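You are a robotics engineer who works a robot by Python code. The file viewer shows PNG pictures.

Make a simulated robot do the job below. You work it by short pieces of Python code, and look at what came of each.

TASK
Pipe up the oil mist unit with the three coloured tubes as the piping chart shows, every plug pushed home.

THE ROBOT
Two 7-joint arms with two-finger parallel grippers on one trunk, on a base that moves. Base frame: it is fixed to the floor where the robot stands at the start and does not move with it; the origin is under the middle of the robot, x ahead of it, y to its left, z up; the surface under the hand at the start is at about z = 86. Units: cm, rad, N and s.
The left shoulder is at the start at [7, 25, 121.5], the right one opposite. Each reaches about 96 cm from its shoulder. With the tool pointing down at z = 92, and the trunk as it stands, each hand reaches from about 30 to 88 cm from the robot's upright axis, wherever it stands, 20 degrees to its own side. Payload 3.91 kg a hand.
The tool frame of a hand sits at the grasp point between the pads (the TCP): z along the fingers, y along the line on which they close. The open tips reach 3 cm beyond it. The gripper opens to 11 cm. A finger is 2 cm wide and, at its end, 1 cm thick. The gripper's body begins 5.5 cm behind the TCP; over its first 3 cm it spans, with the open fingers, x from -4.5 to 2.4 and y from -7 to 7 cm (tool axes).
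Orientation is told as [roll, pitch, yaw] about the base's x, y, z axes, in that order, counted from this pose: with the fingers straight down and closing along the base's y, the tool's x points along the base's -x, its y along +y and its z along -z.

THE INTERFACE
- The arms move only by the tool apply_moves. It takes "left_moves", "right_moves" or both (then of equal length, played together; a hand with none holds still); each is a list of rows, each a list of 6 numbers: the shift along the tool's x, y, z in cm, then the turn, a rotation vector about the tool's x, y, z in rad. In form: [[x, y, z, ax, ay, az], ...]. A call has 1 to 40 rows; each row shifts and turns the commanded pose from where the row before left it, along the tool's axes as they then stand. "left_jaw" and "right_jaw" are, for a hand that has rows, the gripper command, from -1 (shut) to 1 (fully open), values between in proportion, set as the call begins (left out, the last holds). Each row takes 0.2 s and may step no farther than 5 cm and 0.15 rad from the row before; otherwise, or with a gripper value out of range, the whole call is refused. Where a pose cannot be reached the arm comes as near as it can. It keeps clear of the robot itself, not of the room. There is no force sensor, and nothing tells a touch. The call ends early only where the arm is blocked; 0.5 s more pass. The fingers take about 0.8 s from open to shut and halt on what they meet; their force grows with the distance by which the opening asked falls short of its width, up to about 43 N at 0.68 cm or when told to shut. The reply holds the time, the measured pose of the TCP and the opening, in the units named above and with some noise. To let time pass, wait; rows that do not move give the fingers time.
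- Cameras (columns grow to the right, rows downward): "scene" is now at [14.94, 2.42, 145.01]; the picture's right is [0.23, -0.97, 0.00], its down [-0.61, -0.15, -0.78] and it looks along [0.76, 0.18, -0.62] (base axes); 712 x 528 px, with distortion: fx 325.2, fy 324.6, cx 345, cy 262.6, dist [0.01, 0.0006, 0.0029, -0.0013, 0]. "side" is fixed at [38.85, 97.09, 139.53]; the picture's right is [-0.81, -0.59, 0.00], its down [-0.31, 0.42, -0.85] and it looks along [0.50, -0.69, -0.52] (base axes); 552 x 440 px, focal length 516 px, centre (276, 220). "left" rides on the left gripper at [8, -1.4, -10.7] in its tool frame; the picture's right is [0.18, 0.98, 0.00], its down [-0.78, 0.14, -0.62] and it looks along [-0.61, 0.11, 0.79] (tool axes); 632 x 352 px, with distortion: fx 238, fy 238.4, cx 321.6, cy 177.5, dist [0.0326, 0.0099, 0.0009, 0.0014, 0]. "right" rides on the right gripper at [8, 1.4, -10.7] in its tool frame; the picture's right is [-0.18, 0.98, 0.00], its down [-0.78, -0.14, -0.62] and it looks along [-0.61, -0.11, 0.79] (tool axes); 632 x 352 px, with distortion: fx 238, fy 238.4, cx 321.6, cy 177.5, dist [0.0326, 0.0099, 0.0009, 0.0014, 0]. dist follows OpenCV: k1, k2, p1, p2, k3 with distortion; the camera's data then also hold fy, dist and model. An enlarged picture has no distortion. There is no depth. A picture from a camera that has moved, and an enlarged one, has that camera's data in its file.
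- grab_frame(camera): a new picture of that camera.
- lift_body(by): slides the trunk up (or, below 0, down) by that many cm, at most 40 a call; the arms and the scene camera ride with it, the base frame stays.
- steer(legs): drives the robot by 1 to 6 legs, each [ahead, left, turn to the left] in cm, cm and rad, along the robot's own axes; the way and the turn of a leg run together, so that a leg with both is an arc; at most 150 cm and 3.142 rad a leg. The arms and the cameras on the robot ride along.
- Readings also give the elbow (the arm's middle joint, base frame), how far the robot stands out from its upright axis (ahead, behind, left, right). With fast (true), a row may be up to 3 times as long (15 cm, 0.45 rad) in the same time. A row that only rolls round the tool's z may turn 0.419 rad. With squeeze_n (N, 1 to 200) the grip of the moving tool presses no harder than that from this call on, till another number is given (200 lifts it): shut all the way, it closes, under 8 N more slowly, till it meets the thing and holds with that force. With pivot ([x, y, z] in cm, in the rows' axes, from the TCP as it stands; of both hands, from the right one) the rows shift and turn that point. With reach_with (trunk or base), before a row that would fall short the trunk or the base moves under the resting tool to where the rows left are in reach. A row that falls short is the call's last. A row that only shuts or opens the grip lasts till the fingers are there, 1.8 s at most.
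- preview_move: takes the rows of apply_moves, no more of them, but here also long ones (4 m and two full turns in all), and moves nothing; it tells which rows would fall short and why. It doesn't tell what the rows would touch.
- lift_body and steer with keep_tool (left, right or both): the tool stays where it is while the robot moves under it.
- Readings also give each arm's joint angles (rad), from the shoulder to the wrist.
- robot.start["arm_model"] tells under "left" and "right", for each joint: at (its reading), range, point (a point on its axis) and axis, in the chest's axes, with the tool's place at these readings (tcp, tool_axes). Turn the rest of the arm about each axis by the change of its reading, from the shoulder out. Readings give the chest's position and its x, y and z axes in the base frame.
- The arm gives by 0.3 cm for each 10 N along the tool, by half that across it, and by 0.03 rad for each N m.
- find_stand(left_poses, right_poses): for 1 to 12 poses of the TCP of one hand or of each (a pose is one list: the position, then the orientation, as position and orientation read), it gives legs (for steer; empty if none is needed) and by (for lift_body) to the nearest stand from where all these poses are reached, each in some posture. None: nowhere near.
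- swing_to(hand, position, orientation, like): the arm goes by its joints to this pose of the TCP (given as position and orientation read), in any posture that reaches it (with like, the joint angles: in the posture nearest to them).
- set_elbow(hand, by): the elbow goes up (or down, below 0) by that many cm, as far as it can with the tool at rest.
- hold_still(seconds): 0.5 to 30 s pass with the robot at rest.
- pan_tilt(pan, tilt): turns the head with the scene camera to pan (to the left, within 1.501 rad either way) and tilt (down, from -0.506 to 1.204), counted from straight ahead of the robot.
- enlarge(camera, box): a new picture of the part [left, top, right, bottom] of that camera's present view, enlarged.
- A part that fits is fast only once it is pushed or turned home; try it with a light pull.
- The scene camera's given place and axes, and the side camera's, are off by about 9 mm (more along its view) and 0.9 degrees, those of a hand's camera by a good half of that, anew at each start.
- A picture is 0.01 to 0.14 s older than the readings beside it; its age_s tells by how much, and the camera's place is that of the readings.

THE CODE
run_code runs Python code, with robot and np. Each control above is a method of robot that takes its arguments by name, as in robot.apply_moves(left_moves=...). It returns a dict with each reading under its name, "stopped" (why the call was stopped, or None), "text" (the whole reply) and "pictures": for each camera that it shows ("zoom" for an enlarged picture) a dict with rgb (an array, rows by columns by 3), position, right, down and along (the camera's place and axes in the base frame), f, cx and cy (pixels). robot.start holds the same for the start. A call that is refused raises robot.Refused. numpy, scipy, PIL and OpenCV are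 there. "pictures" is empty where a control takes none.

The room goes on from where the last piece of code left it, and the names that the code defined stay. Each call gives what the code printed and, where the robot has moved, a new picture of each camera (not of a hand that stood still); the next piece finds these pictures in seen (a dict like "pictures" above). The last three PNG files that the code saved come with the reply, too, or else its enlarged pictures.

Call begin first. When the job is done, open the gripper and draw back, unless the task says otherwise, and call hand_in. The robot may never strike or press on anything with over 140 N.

Request:
begin()

```text
The code runs in /workdir/runs/start0.
t: 0.0
left_position: [51.36, 39.4, 118.27]
left_orientation: [-0.001, 0.001, -0.001]
left_width: 10.98
left_joint angles: [1.513, 1.143, -1.061, 1.876, 1.689, -2.011, 0.754]
left_elbow: [25.5, 60.84, 121.53]
right_position: [60.2, -5.82, 118.97]
right_orientation: [-0.002, 0.001, 0.002]
right_width: 11.01
right_joint angles: [1.6, 0.346, -1.169, 1.527, -1.562, 1.981, -1.953]
right_elbow: [45.3, -36.84, 123.57]
trunk travel left (down, up): [-65.0, 29.0]
robot x, y, heading: [0.32, 0.08, -0.004]
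stands out: [65.4, 29.0, 69.0, 44.8]
chest position: [0.53, 0.17, 121.38]
chest axes: [[1.0, 0.0, -0.004], [0.0, 1.0, -0.0012], [0.004, 0.0012, 1.0]]
head pan, tilt: [0.236, 0.668]
at 0 s; pictures: scene, right, left, side
```

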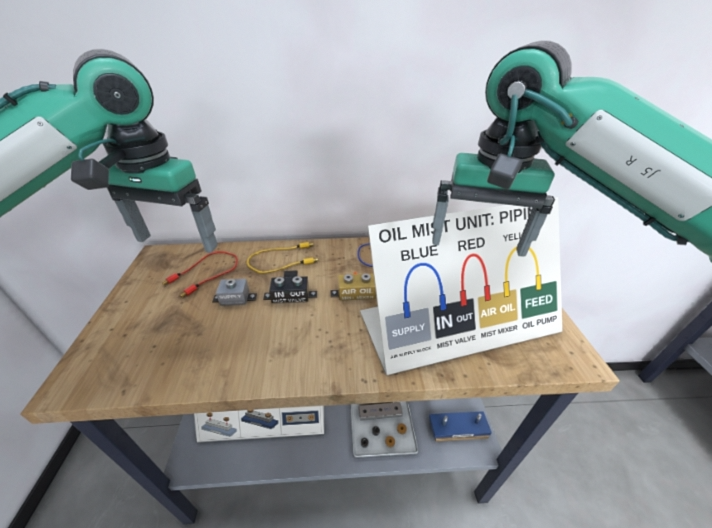

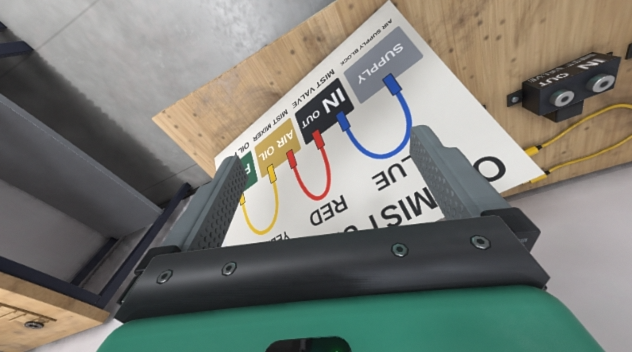

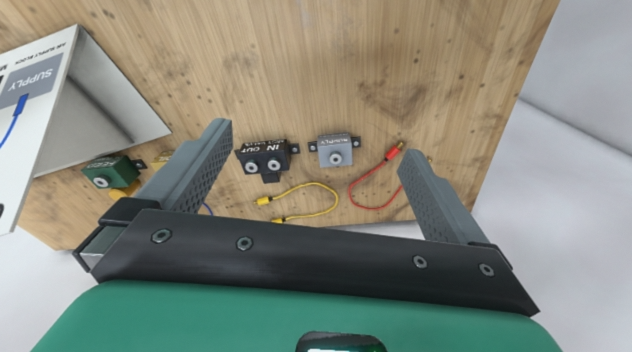

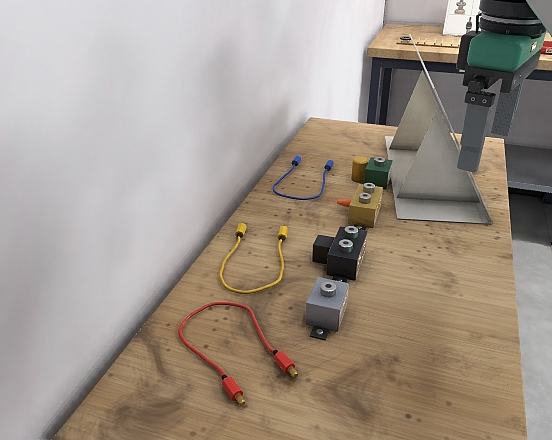

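```python
import json
print(robot.start.keys())
print(robot.start["arm_model"])
for k,v in robot.start["pictures"].items():
    print(k,{a:b for a,b in v.items() if a!='rgb'})
r=robot.enlarge(camera="scene",box=[350,190,590,380])
from PIL import Image
Image.fromarray(r["pictures"]["zoom"]["rgb"]).save("a.png")
print({a:b for a,b in r["pictures"]["zoom"].items() if a!='rgb'}, r["pictures"]["zoom"]["rgb"].shape)
r=robot.enlarge(camera="scene",box=[150,210,390,330])
Image.fromarray(r["pictures"]["zoom"]["rgb"]).save("b.png")
r=robot.enlarge(camera="side",box=[160,130,420,420])
Image.fromarray(r["pictures"]["zoom"]["rgb"]).save("c.png")
```

```text
dict_keys(['stopped', 'text', 't', 'left_position', 'left_orientation', 'left_width', 'left_joint angles', 'left_elbow', 'right_position', 'right_orientation', 'right_width', 'right_joint angles', 'right_elbow', 'trunk travel left (down, up)', 'robot x, y, heading', 'stands out', 'chest position', 'chest axes', 'head pan, tilt', 'pictures', 'arm_model'])
{'left': {'at': [1.51268, 1.14354, -1.06099, 1.8771, 1.69035, -2.01097, 0.75346], 'range': [[-1.15192, 2.96706], [-0.40143, 2.56563], [-2.56563, 2.56563], [0.03491, 2.51327], [-2.86234, 2.86234], [-2.00713, 2.00713], [-3.00197, 3.00197]], 'point': [[6.51, 17.29, 0.08], [6.51, 24.85, 0.09], [11.48, 35.77, -0.17], [24.7, 60.53, 0.13], [33.76, 54.71, 5.44], [50.28, 39.12, 16.25], [50.32, 39.13, 10.75]], 'axis': [[0.0, -1.0, -0.0012], [0.0542, -0.0012, 0.9985], [-0.4137, -0.9102, 0.0213], [0.3963, -0.2011, -0.8958], [-0.6567, 0.6198, -0.4296], [-0.6843, -0.7292, -0.0059], [-0.0069, -0.0016, 1.0]], 'slides': [False, False, False, False, False, False, False], 'tcp': [50.42, 39.15, -2.75], 'tool_axes': [[-1.0, 0.0001, -0.0069], [0.0001, 1.0, 0.0016], [0.0069, 0.0016, -1.0]]}, 'right': {'at':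 [1.60082, 0.34627, -1.16989, 1.52804, -1.56155, 1.9813, -1.95267], 'range': [[-1.15192, 2.96706], [-0.40143, 2.56563], [-2.56563, 2.56563], [0.03491, 2.51327], [-2.86234, 2.86234], [-2.00713, 2.00713], [-3.00197, 3.00197]], 'point': [[6.51, -17.59, 0.04], [6.51, -25.15, 0.03], [17.8, -29.22, 0.41], [44.72, -37.0, 2.1], [50.58, -27.68, 6.89], [59.11, -6.29, 17.03], [59.15, -6.28, 11.53]], 'axis': [[0.0, -1.0, -0.0012], [0.0341, 0.0012, -0.9994], [0.9401, -0.3394, 0.0316], [-0.1637, -0.3683, 0.9152], [0.3389, 0.8502, 0.4028], [-0.9279, 0.3727, -0.0059], [0.007, 0.0015, -1.0]], 'slides': [False, False, False, False, False, False, False], 'tcp': [59.24, -6.26, -1.97], 'tool_axes': [[-1.0, 0.0001, -0.007], [0.0001, 1.0, 0.0015], [0.007, 0.0015, -1.0]]}}
scene {'position': array([ 14.94,   2.42, 145.01]), 'right': array([ 2.329e-01, -9.725e-01,  3.000e-04]), 'down': array([-0.6055, -0.1453, -0.7825]), 'along': array([ 0.761 ,  0.1821, -0.6227]), 'f': 325.2, 'cx': 345.0, 'cy': 262.6, 'fy': 324.6, 'dist': array([ 0.01  ,  0.0006,  0.0029, -0.0013,  0.    ]), 'model': 'radial', 'age_s': 0.028}
right {'position': array([ 52.11,  -4.59, 129.79]), 'right': array([ 1.799e-01,  9.837e-01, -3.000e-04]), 'down': array([ 0.7758, -0.1417,  0.6149]), 'along': array([ 0.6048, -0.1108, -0.7886]), 'f': 238.0, 'cx': 321.6, 'cy': 177.5, 'fy': 238.4, 'dist': array([0.0326, 0.0099, 0.0009, 0.0014, 0.    ]), 'model': 'radial', 'age_s': 0.039}
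left {'position': array([ 43.22,  38.05, 128.97]), 'right': array([-1.785e-01,  9.839e-01, -5.000e-04]), 'down': array([0.777 , 0.1412, 0.6135]), 'along': array([ 0.6037,  0.1091, -0.7897]), 'f': 238.0, 'cx': 321.6, 'cy': 177.5, 'fy': 238.4, 'dist': array([0.0326, 0.0099, 0.0009, 0.0014, 0.    ]), 'model': 'radial', 'age_s': 0.034}
side {'position': array([ 38.85,  97.09, 139.53]), 'right': array([-0.8088, -0.588 ,  0.    ]), 'down': array([-0.3061,  0.4211, -0.8538]), 'along': array([ 0.5021, -0.6906, -0.5206]), 'f': 516.2, 'cx': 276.0, 'cy': 220.0, 'age_s': 0.032}
{'position': array([ 14.94,   2.42, 145.01]), 'right': array([ 2.329e-01, -9.725e-01,  3.000e-04]), 'down': array([-0.6055, -0.1453, -0.7825]), 'along': array([ 0.761 ,  0.1821, -0.6227]), 'f': 899.5, 'cx': 10.9, 'cy': 202.0, 'age_s': 0.028} (526, 712, 3)
at 0 s; pictures: a.png, b.png, c.png
```

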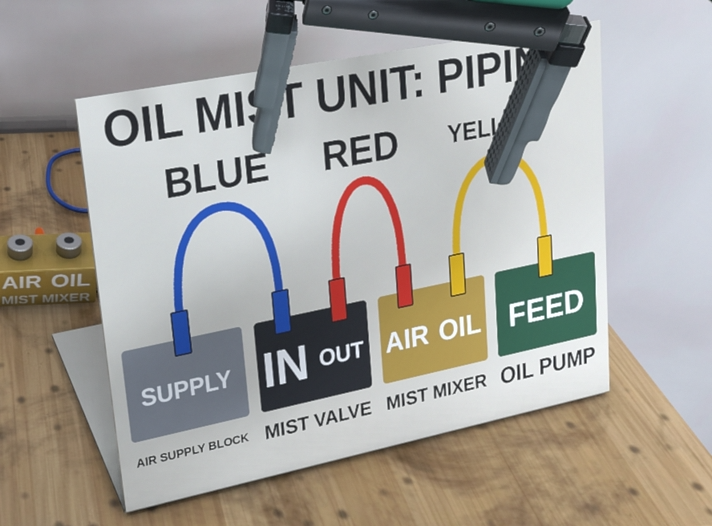

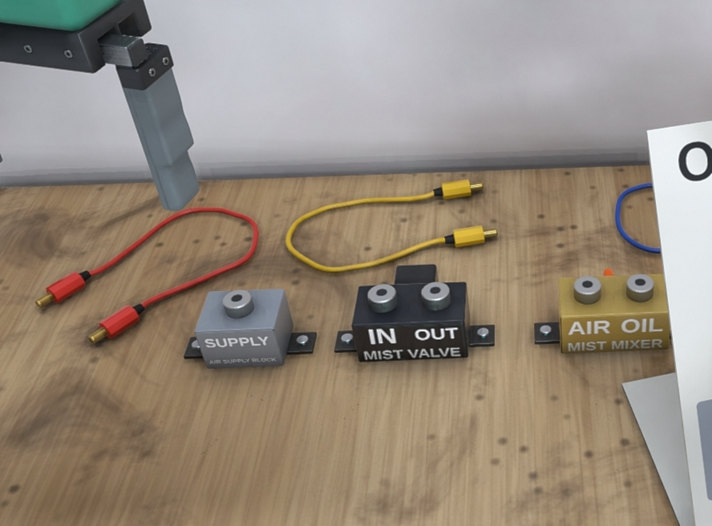

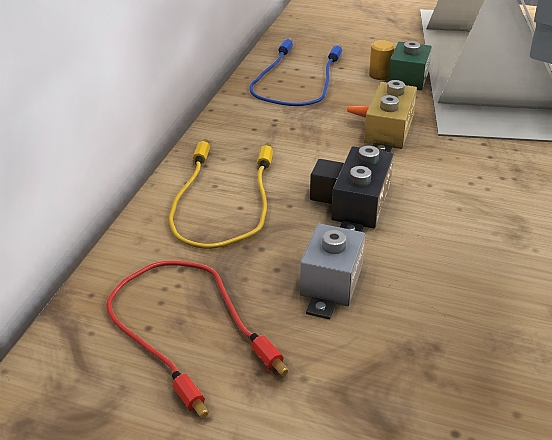

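```python
import cv2
from scipy.spatial.transform import Rotation as Rot
np.set_printoptions(precision=3,suppress=True,linewidth=160)
def ray(p,u,v):
    fx=p['f'];fy=p.get('fy',fx)
    if 'dist' in p and p['dist'] is not None:
        K=np.array([[fx,0,p['cx']],[0,fy,p['cy']],[0,0,1.]])
        x,y=cv2.undistortPoints(np.array([[[u,v]]],float),K,np.array(p['dist'],float))[0,0]
    else:
        x=(u-p['cx'])/fx;y=(v-p['cy'])/fy
    d=x*np.array(p['right'])+y*np.array(p['down'])+np.array(p['along'])
    return np.array(p['position'],float),d/np.linalg.norm(d)
def onz(p,u,v,z):
    o,d=ray(p,u,v);return o+d*(z-o[2])/d[2]
def proj(p,X):
    X=np.atleast_2d(np.array(X,float))-np.array(p['position'])
    c=np.stack([X@p['right'],X@p['down'],X@p['along']],1)
    fx=p['f'];fy=p.get('fy',fx)
    K=np.array([[fx,0,p['cx']],[0,fy,p['cy']],[0,0,1.]])
    dist=np.array(p['dist'],float) if p.get('dist') is not None else np.zeros(5)
    return cv2.projectPoints(c,np.zeros(3),np.zeros(3),K,dist)[0][:,0].squeeze()
def tri(rays):
    A=np.zeros((3,3));b=np.zeros(3)
    for o,d in rays:
        M=np.eye(3)-np.outer(d,d);A+=M;b+=M@o
    X=np.linalg.solve(A,b)
    return X,[round(float(np.linalg.norm(np.cross(X-o,d))),2) for o,d in rays]
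S=robot.start['pictures']
sc,sd,lf,rt=S['scene'],S['side'],S['left'],S['right']
print('supply',tri([ray(sc,230,283),ray(sd,328,287),ray(lf,336,159)]))
print('in',tri([ray(sc,279,280),ray(sd,346,243),ray(lf,274,165),ray(rt,603,83)]))
print('out',tri([ray(sc,297,279),ray(sd,351,229),ray(lf,251,167),ray(rt,564,99)]))
print('air',tri([ray(sc,348,277),ray(sd,366,195)]))
print('oil',tri([ray(sc,366,277),ray(sd,369,186)]))
print('feed',tri([ray(lf,101,182),ray(sd,380,160)]))
for n,uv in dict(red1=(233,389),red2=(285,364),y1=(241,229),y2=(283,233),b1=(297,161),b2=(329,165),redloop=(215,303),yloop=(250,292),bloop=(297,199)).items():
    print(n,onz(sd,*uv,87))
for uv in [(22,415),(618,381),(148,243),(388,376),(563,331),(360,311)]:
    print(uv,onz(sc,*uv,86))
print('chart top', tri([ray(sc,369,225),ray(lf,12,233)]),tri([ray(sc,369,225),ray(rt,547,177)]))
for uv in [(310,118),(505,139),(397,219),(493,223),(386,138)]:
    print(uv,onz(sd,*uv,86))
```

```text
supply (array([67.322, 44.6  , 91.11 ]), [0.76, 0.71, 0.57])
in (array([70.838, 33.279, 91.567]), [1.0, 0.51, 0.52, 0.7])
out (array([72.203, 29.025, 91.606]), [1.0, 0.53, 0.53, 0.81])
air (array([75.926, 16.069, 91.336]), [0.58, 0.58])
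oil (array([77.479, 11.711, 90.942]), [0.61, 0.61])
feed (array([80.546,  1.107, 92.123]), [0.35, 0.35])
red1 [69.658 64.018 87.   ]
red2 [66.722 56.703 87.   ]
y1 [92.961 33.975 87.   ]
y2 [85.694 30.425 87.   ]
b1 [101.46    2.384  87.   ]
b2 [94.075 -0.216 87.   ]
redloop [82.643 52.902 87.   ]
yloop [79.921 47.635 87.   ]
bloop [90.924 17.986 87.   ]
(22, 415) [30.372 66.353 86.   ]
(618, 381) [ 63.106 -42.027  86.   ]
(148, 243) [82.437 82.129 86.   ]
(388, 376) [53.259  2.63  86.   ]
(563, 331) [ 74.316 -34.974  86.   ]
(360, 311) [69.351 11.65  86.   ]
chart top (array([ 68.839,  10.462, 111.589]), [0.32, 0.32]) (array([ 66.683,  10.455, 113.583]), [0.93, 0.93])
(310, 118) [116.327 -26.514  86.   ]
(505, 139) [ 65.34  -43.792  86.   ]
(397, 219) [71.147 11.552 86.   ]
(493, 223) [55.179  1.823 86.   ]
(386, 138) [ 91.463 -25.662  86.   ]
at 0 s; pictures: none, as the robot has not moved
```

```python
import time
R0=np.diag([-1.,1,-1])
def o2R(o): return Rot.from_euler('xyz',o).as_matrix()@R0
def R2o(R): return Rot.from_matrix(R@R0).as_euler('xyz')
AM=robot.start['arm_model']
def fk_chest(hand,q,full=False):
    m=AM[hand];R=np.eye(3);t=np.zeros(3);pts=[];axs=[]
    for i in range(7):
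        p=R@np.array(m['point'][i])+t;a=R@np.array(m['axis'][i]);a/=np.linalg.norm(a)
        pts.append(p);axs.append(a)
        Ri=Rot.from_rotvec(a*(q[i]-m['at'][i])).as_matrix()
        R=Ri@R;t=Ri@(t-p)+p
    P=R@np.array(m['tcp'])+t;RR=R@np.array(m['tool_axes']).T
    return (P,RR,np.array(pts),np.array(axs)) if full else (P,RR)
last=robot.start
def chest(r=None):
    r=r or last
    return np.array(r['chest position']),np.array(r['chest axes']).T
for h in ['left','right']:
    P,RR,pts,axs=fk_chest(h,last[h+'_joint angles'],True);c,C=chest()
    print(h,c+C@P,R2o(C@RR),last[h+'_position'],c+C@pts[3],last[h+'_elbow'])
    print(np.linalg.norm(np.diff(pts,axis=0),axis=1))
def save(p,name):
    Image.fromarray(p['rgb']).save(name)
def zoom(cam,box,name=None):
    p=robot.enlarge(camera=cam,box=[int(b) for b in box])['pictures']['zoom']
    if name: save(p,name)
    return p
zoom('scene',[30,30,290,270],'a.png');zoom('scene',[410,30,670,270],'b.png');zoom('side',[352,0,552,230],'c.png')
print(robot.start['text'])
```

```text
left [ 50.984  39.334 118.398] [ 0.001 -0.004  0.001] [51.36, 39.4, 118.27] [ 25.25   60.69  121.343] [25.5, 60.84, 121.53]
[ 7.56  12.001 28.07  12.006 25.156  5.5  ]
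right [ 59.792  -6.086 119.168] [ 0.001 -0.003 -0.001] [60.2, -5.82, 118.97] [ 45.263 -36.818 123.316] [45.3, -36.84, 123.57]
[ 7.56  12.007 28.073 12.006 25.162  5.5  ]
t: 0.0
left_position: [51.36, 39.4, 118.27]
left_orientation: [-0.001, 0.001, -0.001]
left_width: 10.98
left_joint angles: [1.513, 1.143, -1.061, 1.876, 1.689, -2.011, 0.754]
left_elbow: [25.5, 60.84, 121.53]
right_position: [60.2, -5.82, 118.97]
right_orientation: [-0.002, 0.001, 0.002]
right_width: 11.01
right_joint angles: [1.6, 0.346, -1.169, 1.527, -1.562, 1.981, -1.953]
right_elbow: [45.3, -36.84, 123.57]
trunk travel left (down, up): [-65.0, 29.0]
robot x, y, heading: [0.32, 0.08, -0.004]
stands out: [65.4, 29.0, 69.0, 44.8]
chest position: [0.53, 0.17, 121.38]
chest axes: [[1.0, 0.0, -0.004], [0.0, 1.0, -0.0012], [0.004, 0.0012, 1.0]]
head pan, tilt: [0.236, 0.668]
at 0 s; pictures: a.png, b.png, c.png
```

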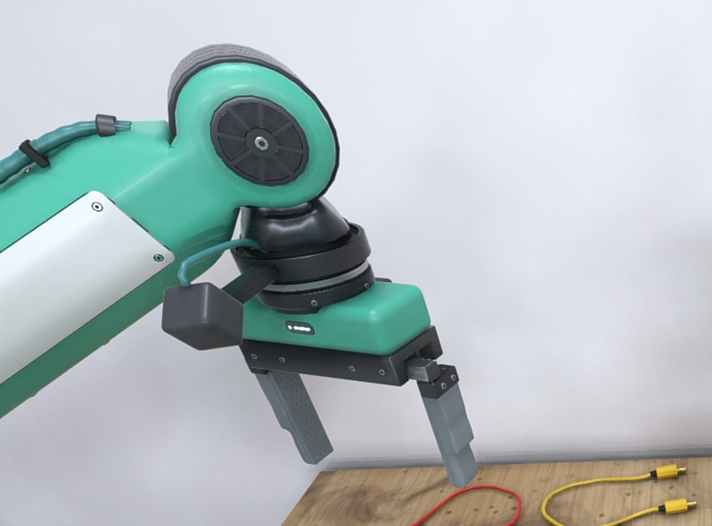

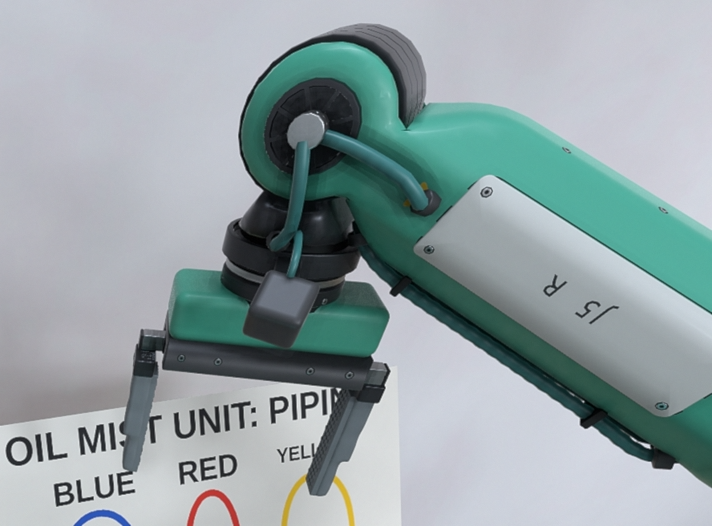

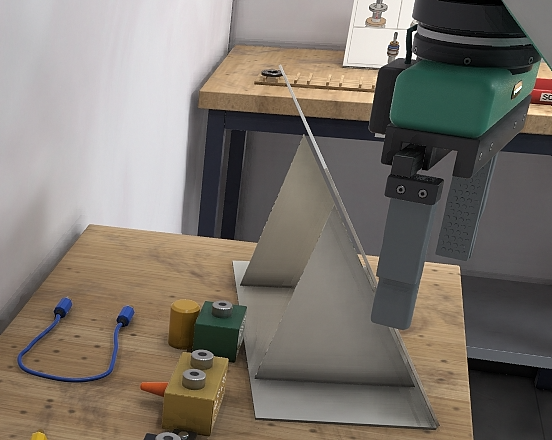

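```python
last=robot.lift_body(by=15)
print(last['text'])
ims=[]
for i,(pa,ti) in enumerate([(1.0,0.7),(0.2,1.2),(-0.8,0.7)]):
    last=robot.pan_tilt(pan=pa,tilt=ti)
    p=robot.grab_frame(camera='scene')['pictures']['scene'];ims.append(p);save(p,'abc'[i]+'.png')
last=robot.pan_tilt(pan=0.25,tilt=0.7)
```

```text
t: 2.3
left_position: [51.42, 39.36, 133.09]
left_orientation: [-0.002, 0.003, -0.001]
left_width: 10.98
left_joint angles: [1.503, 1.143, -1.054, 1.88, 1.689, -2.011, 0.756]
left_elbow: [24.98, 60.63, 136.63]
right_position: [60.3, -5.96, 133.95]
right_orientation: [-0.002, 0.001, 0.002]
right_width: 11.01
right_joint angles: [1.595, 0.346, -1.166, 1.529, -1.566, 1.984, -1.953]
right_elbow: [45.24, -36.92, 138.41]
trunk travel left (down, up): [-80.0, 14.0]
robot x, y, heading: [0.32, 0.08, -0.004]
stands out: [65.5, 29.0, 69.0, 44.8]
chest position: [0.49, 0.28, 136.56]
chest axes: [[1.0, 0.0, -0.0044], [0.0, 1.0, -0.0014], [0.0044, 0.0014, 1.0]]
head pan, tilt: [0.236, 0.668]
at 9 s; pictures: scene, right, left, side, a.png, b.png, c.png
```

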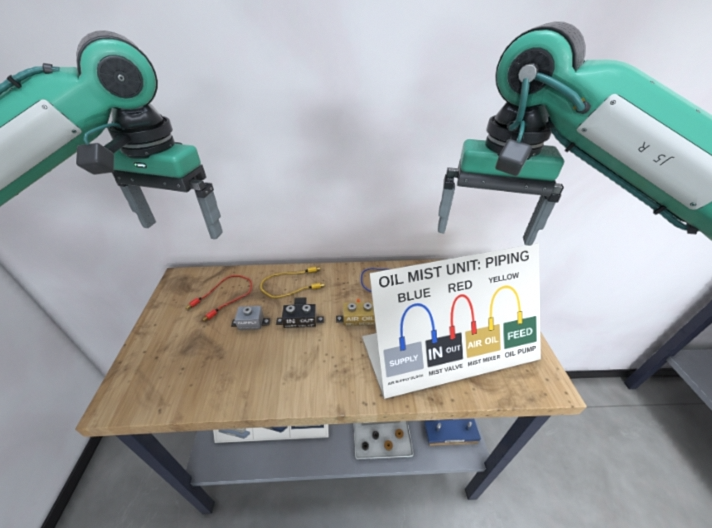

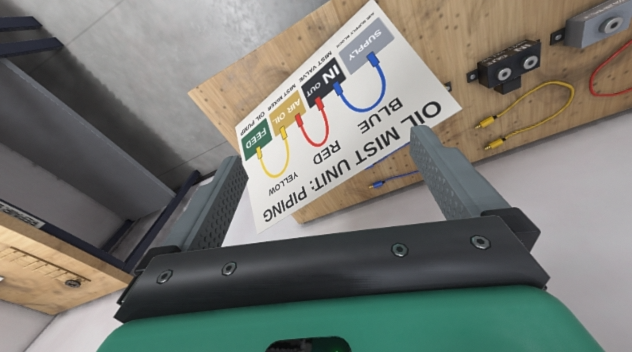

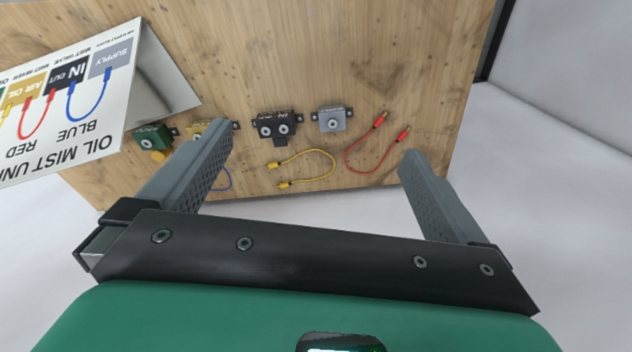

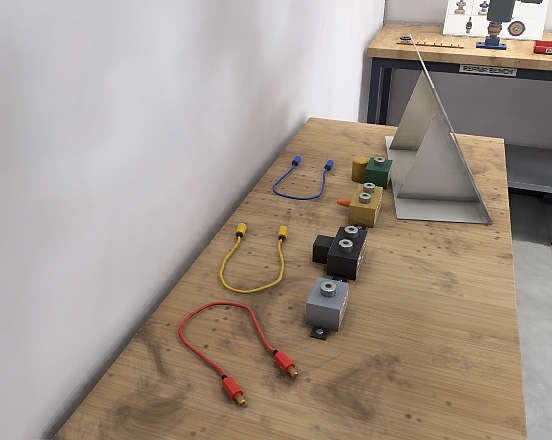

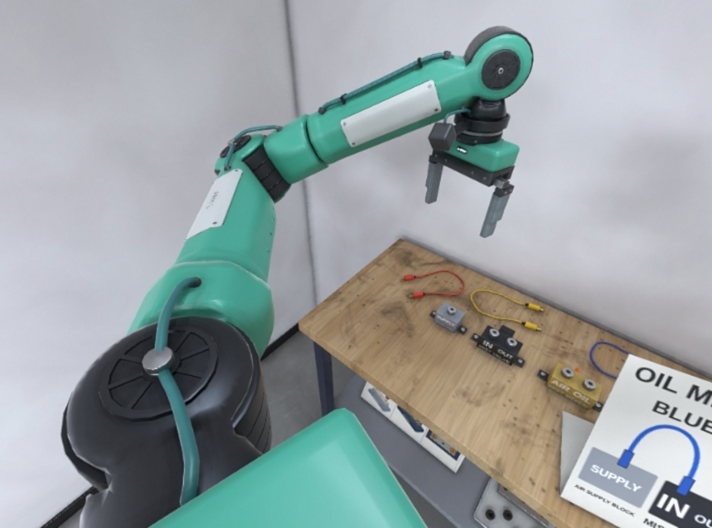

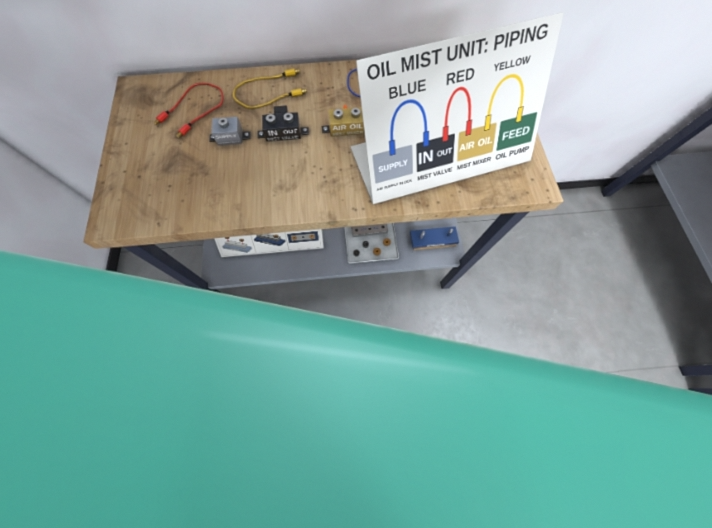

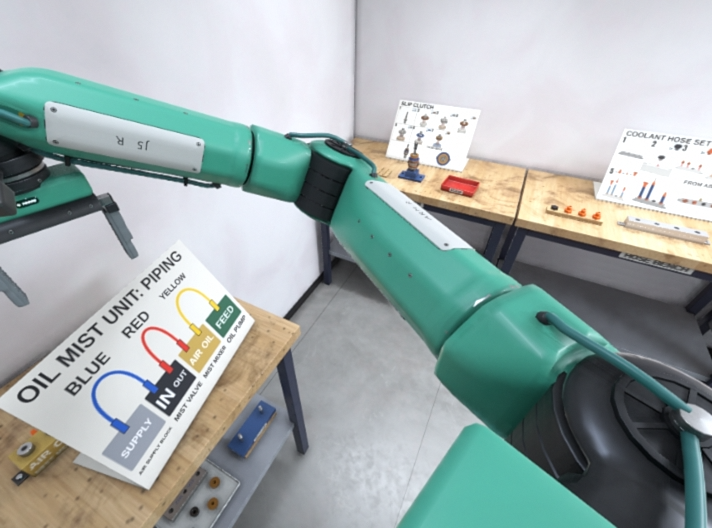

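```python
TH=0.298
U=np.array([np.cos(TH),np.sin(TH),0]);V=np.array([-np.sin(TH),np.cos(TH),0]);Z=np.array([0,0,1.])
T=np.stack([U,V,Z],1)
def tb(X): return np.array(X)@T
def bs(x): return np.array(x,float)@T.T
s2=dict(seen)
for n,p,uv in [('backwall skirting',s2['scene'],(570,379)),('backwall',s2['scene'],(625,377)),('leftwall',s2['scene'],(60,515)),('leftwall',s2['scene'],(100,440)),('leftwall',ims[0],(275,352)),('bw',ims[2],(290,320)),('bw',ims[2],(322,283)),('rbench',s2['scene'],(632,388))]:
    print(n,tb(onz(p,*uv,0)))
print('chart TL',(lambda r:(tb(r[0]),r[1]))(tri([ray(s2['scene'],370,271),ray(s2['right'],462,108),ray(s2['left'],119,152),ray(sc,369,225),ray(rt,547,177)])))
print('chart TR',(lambda r:(tb(r[0]),r[1]))(tri([ray(s2['scene'],540,243),ray(s2['right'],258,233),ray(s2['side'],410,35)])))
print('chart FL',(lambda r:(tb(r[0]),r[1]))(tri([ray(s2['scene'],385,398),ray(s2['right'],377,0),ray(s2['left'],141,17),ray(s2['side'],492,222)])))
print('chart BL',(lambda r:(tb(r[0]),r[1]))(tri([ray(s2['scene'],362,337),ray(s2['left'],202,104),ray(s2['side'],397,219)])))
print('chart BR',tb(onz(sd,386,138,86)),'FR',tb(onz(s2['scene'],541,360,86)))
for uv in [(77,431),(586,406),(167,268)]: print(tb(onz(s2['scene'],*uv,86)))
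```

```text
backwall skirting [ 101.494 -126.144    0.   ]
backwall [ 101.493 -156.109    0.   ]
leftwall [ 55.509 107.944   0.   ]
leftwall [ 82.818 107.06    0.   ]
leftwall [ 69.997 105.991   0.   ]
bw [ 100.482 -112.475    0.   ]
bw [  99.537 -150.599    0.   ]
rbench [  95.335 -155.314    0.   ]
chart TL (array([ 68.078,  -9.316, 112.695]), [0.93, 0.86, 0.37, 1.06, 0.97])
chart TR (array([ 77.033, -51.304, 112.445]), [1.56, 1.56, 0.42])
chart FL (array([ 53.481, -12.242,  86.851]), [1.84, 1.86, 0.4, 0.57])
chart BL (array([70.988, -9.263, 85.483]), [0.77, 0.59, 0.84])
chart BR [ 79.897 -51.385  86.   ] FR [ 60.393 -54.923  86.   ]
[48.461 54.306 86.   ]
[ 48.229 -59.087  86.   ]
[101.772  54.772  86.   ]
at 9 s; pictures: none, as the robot has not moved
```

```python
def rodr(a,t):
    K=np.array([[0,-a[2],a[1]],[a[2],0,-a[0]],[-a[1],a[0],0]])
    return np.eye(3)+np.sin(t)*K+(1-np.cos(t))*K@K
AMn={h:dict(at=np.array(m['at']),pt=np.array(m['point']),ax=np.array(m['axis'])/np.linalg.norm(m['axis'],axis=1)[:,None],tcp=np.array(m['tcp']),R=np.array(m['tool_axes']).T,rng=np.array(m['range'])) for h,m in AM.items()}
def fkc(hand,q):
    m=AMn[hand];R=np.eye(3);t=np.zeros(3);pts=np.zeros((7,3));axs=np.zeros((7,3))
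    for i in range(7):
        p=R@m['pt'][i]+t;a=R@m['ax'][i];pts[i]=p;axs[i]=a
        Ri=rodr(a,q[i]-m['at'][i]);R=Ri@R;t=Ri@(t-p)+p
    return R@m['tcp']+t,R@m['R'],pts,axs
def logR(R):
    return cv2.Rodrigues(R)[0].ravel()
def ikc(hand,P,R,q0,it=60):
    m=AMn[hand];q=np.array(q0,float);lo,hi=m['rng'][:,0],m['rng'][:,1]
    for k in range(it):
        p,Rr,pts,axs=fkc(hand,q)
        e=np.r_[(P-p)/30,logR(R@Rr.T)]
        if np.linalg.norm(e)<1e-3: return q,True
        J=np.r_[np.cross(axs,p-pts).T/30,axs.T]
        n=np.linalg.norm(e); e=e*min(1,0.5/n)
        dq=J.T@np.linalg.solve(J@J.T+1e-3*np.eye(6),e)
        sat=((q+dq<lo)|(q+dq>hi))
        if sat.any():
            J2=J.copy();J2[:,sat]=0
            dq=J2.T@np.linalg.solve(J2@J2.T+1e-3*np.eye(6),e)
        q=np.clip(q+dq,lo,hi)
    return q,False
# obstacles in bench axes
cTL=np.array([68.1,-9.3,112.8]);cTR=np.array([77.2,-51.4,112.8]);cFL=np.array([52.3,-12.8,86]);cFR=np.array([61,-55,86]);cBL=np.array([71,-9.3,86]);cBR=np.array([80,-51.4,86])
chartpts=[]
for s in np.linspace(0,1,44):
    a=cTL+(cTR-cTL)*s;b=cFL+(cFR-cFL)*s;c=cBL+(cBR-cBL)*s
    for t in np.linspace(0,1,32): chartpts.append(a+(b-a)*t)
    for t in np.linspace(0,1,15): chartpts.append((a+(b-a)*0.25)*(1-t)+c*t)
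from scipy.spatial import cKDTree
chartT=cKDTree(np.array(chartpts))
def hand_spheres(hand,w=4):
    s=[];sy=-1.4 if hand=='left' else 1.4
    for z in np.linspace(-5,1.8,6):
        for g in (-1,1): s.append([0,g*(w/2+0.6),z,1.1])
    for y in np.linspace(-5.3,5.3,7):
        for x in (-3,-1,0.9):
            s.append([x,y,-7,1.7]); s.append([x*1.0+0.3,y,-9.5,1.8])
    s+= [[0,0,-12,4.3],[0,0,-15,4.3],[8.8,sy,-11.8,2.7],[5.5,sy,-12.5,1.5]]
    return np.array(s)
def arm_spheres(hand,q,cpos,C,w=4):
    p,R,pts,axs=fkc(hand,q);hs=hand_spheres(hand,w)
    L=[np.c_[p+hs[:,:3]@R.T,hs[:,3]]]
    L.append([np.r_[pts[5]+axs[5]*k,5.0] for k in (-1.5,1.5)])
    L.append([np.r_[pts[5]+(pts[3]-pts[5])*t,5.5] for t in np.linspace(0.12,1,9)])
    L.append([np.r_[pts[3]+(pts[1]-pts[3])*t,7] for t in np.linspace(0,1,8)])
    A=np.vstack(L);A[:,:3]=cpos+A[:,:3]@C.T
    return A
def clear(A):
    # A in bench axes
    ch=(chartT.query(A[:,:3])[0]-A[:,3]).min()
    wl=(102.5-A[:,0]-A[:,3]).min()
    B=A[12:];tbz=(B[:,2]-B[:,3]-86).min()
    return ch,wl,tbz
rng=np.random.default_rng(0)
def sols(hand,P,R,cpos,C=np.eye(3),n=25,w=4):
    m=AMn[hand];out=[]
    for k in range(n):
        q0=m['rng'][:,0]+(m['rng'][:,1]-m['rng'][:,0])*rng.uniform(0.1,0.9,7)
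        q,ok=ikc(hand,C.T@(P-cpos),C.T@R,q0,50)
        if ok:
            mg=min((q-m['rng'][:,0]).min(),(m['rng'][:,1]-q).min())
            out.append((mg,clear(arm_spheres(hand,q,cpos,C,w)),q))
    return out
def Rins(az,tilt,cam='low'):
    # hand stands on side az (bench axes: 0 wall, 90 left, 180 front), tilt from the vertical
    h=np.array([np.cos(np.radians(az)),np.sin(np.radians(az)),0]);t=np.radians(tilt)
    z=-(h*np.sin(t)+Z*np.cos(t));x=h*np.cos(t)-Z*np.sin(t)
    if cam!='low': x=-x
    return np.stack([x,np.cross(z,x),z],1)
t0=time.time()
for hand,v0 in [('left',-15),('left',-35),('right',0),('right',-25)]:
  for zc in (135,150):
    for az in (-45,0,45):
        R=Rins(az,40);P=np.array([77.3,-22.8,93.3])-R[:,2]*2.5
        o=sols(hand,P,R,np.array([15,v0,zc]),n=14)
        o=[s for s in o if min(s[1][:2])>0.5]
        o.sort(key=lambda s:-s[0])
        print(hand,v0,zc,az,len(o),(round(o[0][0],2),np.array(o[0][1]).round(1),o[0][2].round(2)) if o else '')
print(time.time()-t0)
```

```text
left -15 135 -45 0 
left -15 135 0 0 
left -15 135 45 4 (np.float64(0.41), array([3.2, 9.9, 9.9]), array([ 1.18,  0.01, -1.5 ,  0.68, -1.16,  1.43,  1.33]))
left -15 150 -45 0 
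left -15 150 0 0 
left -15 150 45 0 
left -35 135 -45 1 (np.float64(0.0), array([1.7, 9.5, 9.9]), array([ 1.49, -0.14, -2.56,  0.69,  2.26, -1.63,  2.98]))
left -35 135 0 3 (np.float64(0.19), array([0.7, 5.9, 9.9]), array([ 1.28,  0.09, -1.81,  0.56, -1.18,  1.82,  0.46]))
left -35 135 45 3 (np.float64(0.04), array([3.6, 9.7, 9.9]), array([ 1.57, -0.32,  2.53,  0.95,  1.15,  1.5 ,  0.32]))
left -35 150 -45 0 
left -35 150 0 0 
left -35 150 45 9 (np.float64(0.17), array([ 1. , 10.1,  9.9]), array([ 0.97, -0.13,  1.1 ,  0.2 ,  2.51,  1.63,  0.62]))
right 0 135 -45 1 (np.float64(0.18), array([1.8, 9.5, 9.9]), array([ 1.51, -0.22,  2.34,  0.93,  1.22,  1.61,  0.17]))
right 0 135 0 3 (np.float64(0.07), array([3.4, 6.2, 9.9]), array([ 1.47, -0.23,  2.49,  0.67,  0.65,  1.65, -0.19]))
right 0 135 45 1 (np.float64(0.32), array([1.8, 9.5, 9.9]), array([ 1.45,  0.17, -2.21,  0.89, -1.31,  1.69, -0.12]))
right 0 150 -45 0 
right 0 150 0 0 
right 0 150 45 0 
right -25 135 -45 0 
right -25 135 0 0 
right -25 135 45 0 
right -25 150 -45 0 
right -25 150 0 0 
right -25 150 45 0 
5.8937647342681885
at 9 s; pictures: none, as the robot has not moved
```

```python
def pose(hand,r=None):
    r=r or last
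    return np.array(r[hand+'_position'],float),o2R(r[hand+'_orientation'])
def mkrows(P0,R0_,P1,R1,step=3.0,rstep=0.12,n=None):
    rv=logR(R0_.T@R1)
    if n is None: n=int(max(1,np.ceil(np.linalg.norm(P1-P0)/step),np.ceil(np.linalg.norm(rv)/rstep)))
    rows=[]
    for k in range(n):
        Rk=R0_@Rot.from_rotvec(rv*k/n).as_matrix()
        rows.append([float(x) for x in np.r_[Rk.T@(P1-P0)/n,rv/n]])
    return rows
def do(hand,rows,jaw=None,**kw):
    global last
    for i in range(0,len(rows),40):
        a={hand+'_moves':rows[i:i+40]};a.update(kw)
        if jaw is not None: a[hand+'_jaw']=float(jaw)
        last=robot.apply_moves(**a)
        if last['stopped']:
            print('STOPPED',last['stopped']);break
    return last
def goto(hand,p,R=None,step=3.0,rstep=0.12,jaw=None,quiet=False,**kw):
    # p,R in bench axes
    P0,Rc=pose(hand);P1=bs(p);R1=Rc if R is None else T@R
    do(hand,mkrows(P0,Rc,P1,R1,step,rstep),jaw,**kw)
    P,Rn=pose(hand)
    if not quiet: print(hand,'at',tb(P).round(2),'err',(tb(P)-p).round(2),'rot err',logR(R1@Rn.T).round(3),'w',last[hand+'_width'],'q',np.round(last[hand+'_joint angles'],2))
    return last
def tpose(hand,r=None):
    P,R=pose(hand,r);return tb(P),T.T@R
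P,R=pose('left')
R1=Rot.from_rotvec([0,0.45,0]).as_matrix()@R
print(robot.preview_move(left_moves=mkrows(P,R,P+np.array([0,-10,-5]),R1))['text'])
goto('left',tb(P+np.array([0,-10,-5])),T.T@R1)
print(last['text']); print(last['pictures'].keys())
```

```text
every row is in reach
left at [ 57.61  13.06 128.21] err [-0.22  0.05 -0.06] rot err [-0.002  0.    -0.   ] w 10.98 q [ 1.68  0.9  -1.48  1.74  2.03 -2.01  0.95]
t: 10.0
left_position: [51.24, 29.4, 128.21]
left_orientation: [0.0, 0.451, 0.0]
left_width: 10.98
left_joint angles: [1.682, 0.904, -1.484, 1.737, 2.032, -2.012, 0.953]
left_elbow: [33.12, 55.27, 139.63]
right_position: [60.38, -5.97, 134.07]
right_orientation: [-0.002, 0.001, 0.002]
right_width: 11.01
right_joint angles: [1.6, 0.346, -1.166, 1.531, -1.562, 1.986, -1.95]
right_elbow: [45.24, -36.92, 138.41]
left joints allow a turn about the tool's z of: [3.84, -2.094]
trunk travel left (down, up): [-80.0, 14.0]
robot x, y, heading: [0.32, 0.08, -0.004]
stands out: [66.1, 29.0, 62.9, 44.8]
chest position: [0.63, 0.02, 136.44]
chest axes: [[1.0, 0.0, -0.0048], [0.0, 1.0, -0.0009], [0.0048, 0.0009, 1.0]]
head pan, tilt: [0.25, 0.702]
dict_keys([])
at 10 s; pictures: scene, left, side
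```

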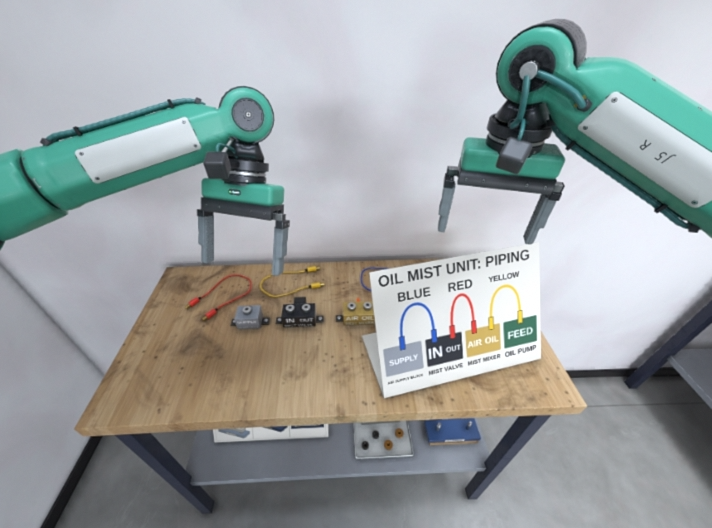

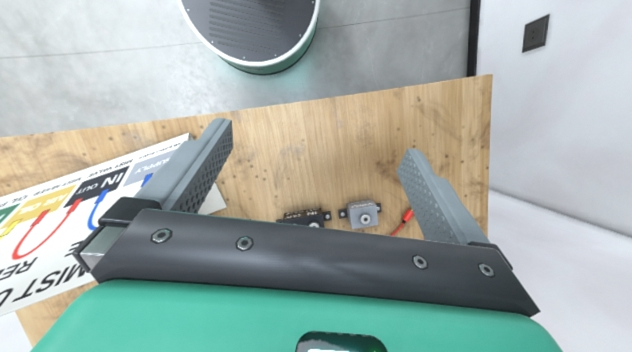

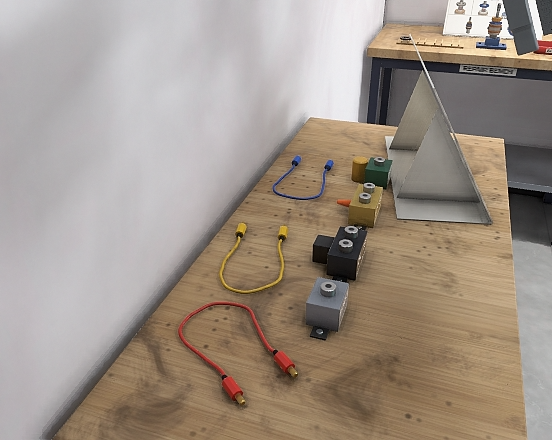

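```python
p=seen['scene']
for uv in [(207,513),(473,499)]: print('leg',tb(onz(p,*uv,0)))
print('shelf',[ (tb(x[0]),x[1]) for x in [tri([ray(p,190,484),ray(sc,171,488)]),tri([ray(p,483,469),ray(sc,497,466)])]])
for z in (20,25,30): print(z,tb(onz(p,190,484,z)),tb(onz(p,483,469,z)))
pl=seen['left']
for z in (20,25,30,35): print('base',z,[np.linalg.norm(onz(pl,*uv,z)[:2]).round(1) for uv in [(255,66),(180,5),(319,5),(300,45),(210,48)]])
```

```text
leg [52.492 50.661  0.   ]
leg [ 51.66  -55.944   0.   ]
shelf [(array([57.384, 53.076, 18.521]), [0.22, 0.22]), (array([ 51.488, -50.444,  35.175]), [0.15, 0.15])]
20 [56.777 52.644 20.   ] [ 56.075 -56.25   20.   ]
25 [55.281 50.686 25.   ] [ 54.605 -54.309  25.   ]
30 [53.786 48.729 30.   ] [ 53.135 -52.368  30.   ]
base 20 [np.float64(26.7), np.float64(31.1), np.float64(28.1), np.float64(26.0), np.float64(28.6)]
base 25 [np.float64(27.7), np.float64(29.3), np.float64(28.0), np.float64(27.0), np.float64(28.4)]
base 30 [np.float64(28.7), np.float64(27.8), np.float64(28.0), np.float64(28.0), np.float64(28.4)]
base 35 [np.float64(29.8), np.float64(26.5), np.float64(28.2), np.float64(29.1), np.float64(28.5)]
at 10 s; pictures: none, as the robot has not moved
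```

```python
def basepose():
    x,y,h=last['robot x, y, heading'];p=tb([x,y,0]);return p[0],p[1],h-TH
def drive(u,v,h=0.,**kw):
    global last
    x,y,hd=last['robot x, y, heading'];d=bs([u,v,0])[:2]-[x,y]
    c,s=np.cos(hd),np.sin(hd);legs=[[float(c*d[0]+s*d[1]),float(-s*d[0]+c*d[1]),0.]]
    if abs(TH+h-hd)>0.015: legs.append([0,0,float(TH+h-hd)])
    last=robot.steer(legs=legs,**kw);print('base',np.round(basepose(),3),last['stopped'])
drive(19.5,-8)
last=robot.pan_tilt(pan=0.1,tilt=0.8)
print(last['text'])
```

```text
base [19.174 -8.212  0.005] None
t: 14.4
left_position: [60.8, 41.46, 128.11]
left_orientation: [-0.001, 0.449, 0.302]
left_width: 10.98
left_joint angles: [1.679, 0.906, -1.484, 1.737, 2.028, -2.009, 0.949]
left_elbow: [35.83, 60.51, 139.68]
right_position: [79.94, 10.31, 133.96]
right_orientation: [-0.002, 0.002, 0.302]
right_width: 11.01
right_joint angles: [1.597, 0.346, -1.168, 1.531, -1.564, 1.984, -1.95]
right_elbow: [74.68, -23.84, 138.49]
trunk travel left (down, up): [-80.1, 13.9]
robot x, y, heading: [20.75, -2.22, 0.303]
stands out: [66.1, 29.0, 62.9, 44.8]
chest position: [21.17, -1.65, 136.45]
chest axes: [[0.9544, 0.2985, -0.0043], [-0.2985, 0.9544, -0.0009], [0.0039, 0.0022, 1.0]]
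head pan, tilt: [0.099, 0.799]
at 14 s; pictures: scene, right, left, side
```

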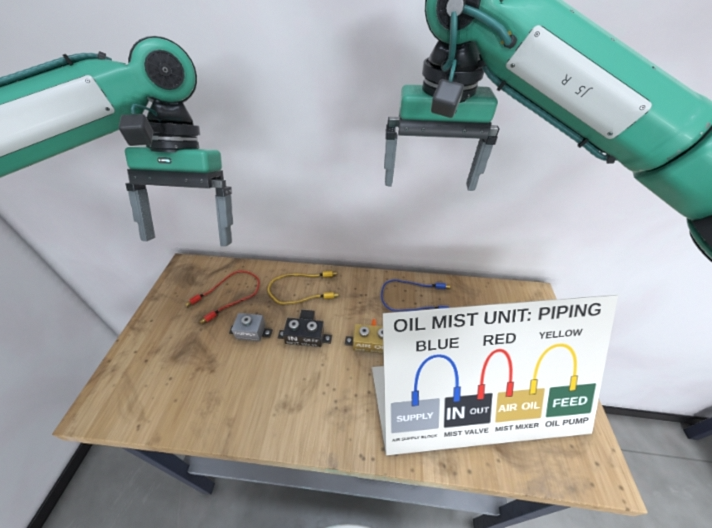

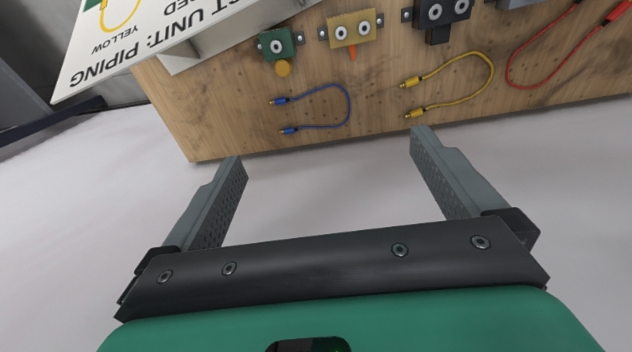

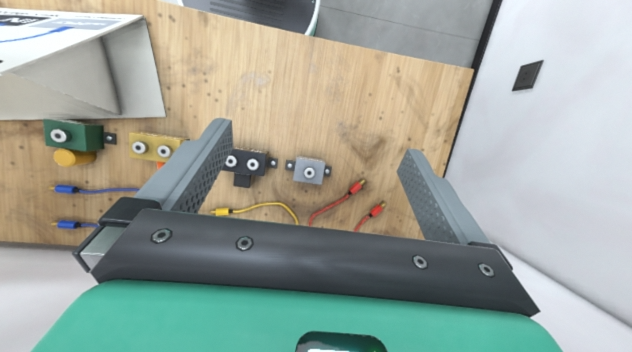

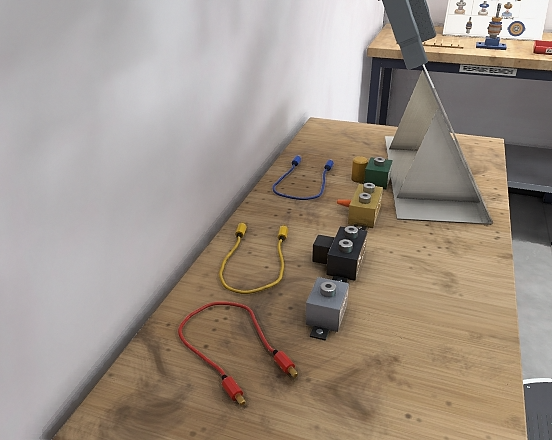

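```python
def Rb(roll=0,pitch=0,yaw=0): return o2R(np.radians([roll,pitch,yaw]))
def chest_b():
    c,C=chest();return tb(c),T.T@C
def simpath(hand,wps,w=4,n=10):
    c,C=chest_b();q=np.array(last[hand+'_joint angles']);P0,Rc=tpose(hand);out=[]
    for P1,R1 in wps:
        P1=np.array(P1,float);rv=logR(Rc.T@R1);mn=np.full(3,99.);okall=True
        for t in np.linspace(0,1,n+1)[1:]:
            q,ok=ikc(hand,C.T@(P0+(P1-P0)*t-c),C.T@Rc@Rot.from_rotvec(rv*t).as_matrix(),q);okall&=ok
            mn=np.minimum(mn,clear(arm_spheres(hand,q,c,C,w)))
        print('  sim ok',okall,'clear chart/wall/bench',mn.round(1),'q',q.round(2));P0,Rc=P1,R1;out.append((okall,mn))
    return out
def preview(hand,wps):
    P0,Rc=pose(hand);rows=[]
    for P1,R1 in wps:
        rows+=mkrows(P0,Rc,bs(P1),T@R1,10,0.3);P0,Rc=bs(P1),T@R1
    t=robot.preview_move(**{hand+'_moves':rows})['text'];print('  preview:',t);return t.startswith('every row')
def camp(cam): return robot.grab_frame(camera=cam)['pictures'][cam]
def zoomat(cam,X,half=40,name=None,p=None):
    p=p or camp(cam);u,v=proj(p,bs(X));H,W=p['rgb'].shape[:2]
    hw=half*W/H
    u=np.clip(u,hw,W-hw);v=np.clip(v,half,H-half)
    return zoom(cam,[u-hw,v-half,u+hw,v+half],name)
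wps=[([80,28,103],Rb(0,10,0))]
simpath('left',wps,11);preview('left',wps)
goto('left',*wps[0])
p=camp('left')
zoomat('left',[77.5,22.7,91.3],30,'a.png',p);zoomat('left',[81,35,87],30,'b.png',p)
rs=[robot.grab_frame(camera='left') for i in range(4)]
for r in rs: print(r.get('left_position'),r.get('left_orientation'),r['pictures']['left']['position'],r['pictures']['left']['along'])
```

```text
sim ok True clear chart/wall/bench [26.7 13.4 21.7] q [ 1.35  0.87 -1.61  1.46  1.55 -1.49  0.58]
  preview: every row is in reach
left at [ 79.93  28.01 103.19] err [-0.07  0.01  0.19] rot err [ 0.005 -0.003 -0.002] w 10.98 q [ 1.4   0.88 -1.7   1.48  1.59 -1.44  0.6 ]
None None [ 62.78  46.96 115.11] [ 0.404  0.239 -0.883]
None None [ 62.78  46.96 115.11] [ 0.404  0.239 -0.883]
None None [ 62.78  46.96 115.11] [ 0.404  0.239 -0.883]
None None [ 62.78  46.96 115.11] [ 0.404  0.239 -0.883]
at 18 s; pictures: scene, left, side, a.png, b.png
```

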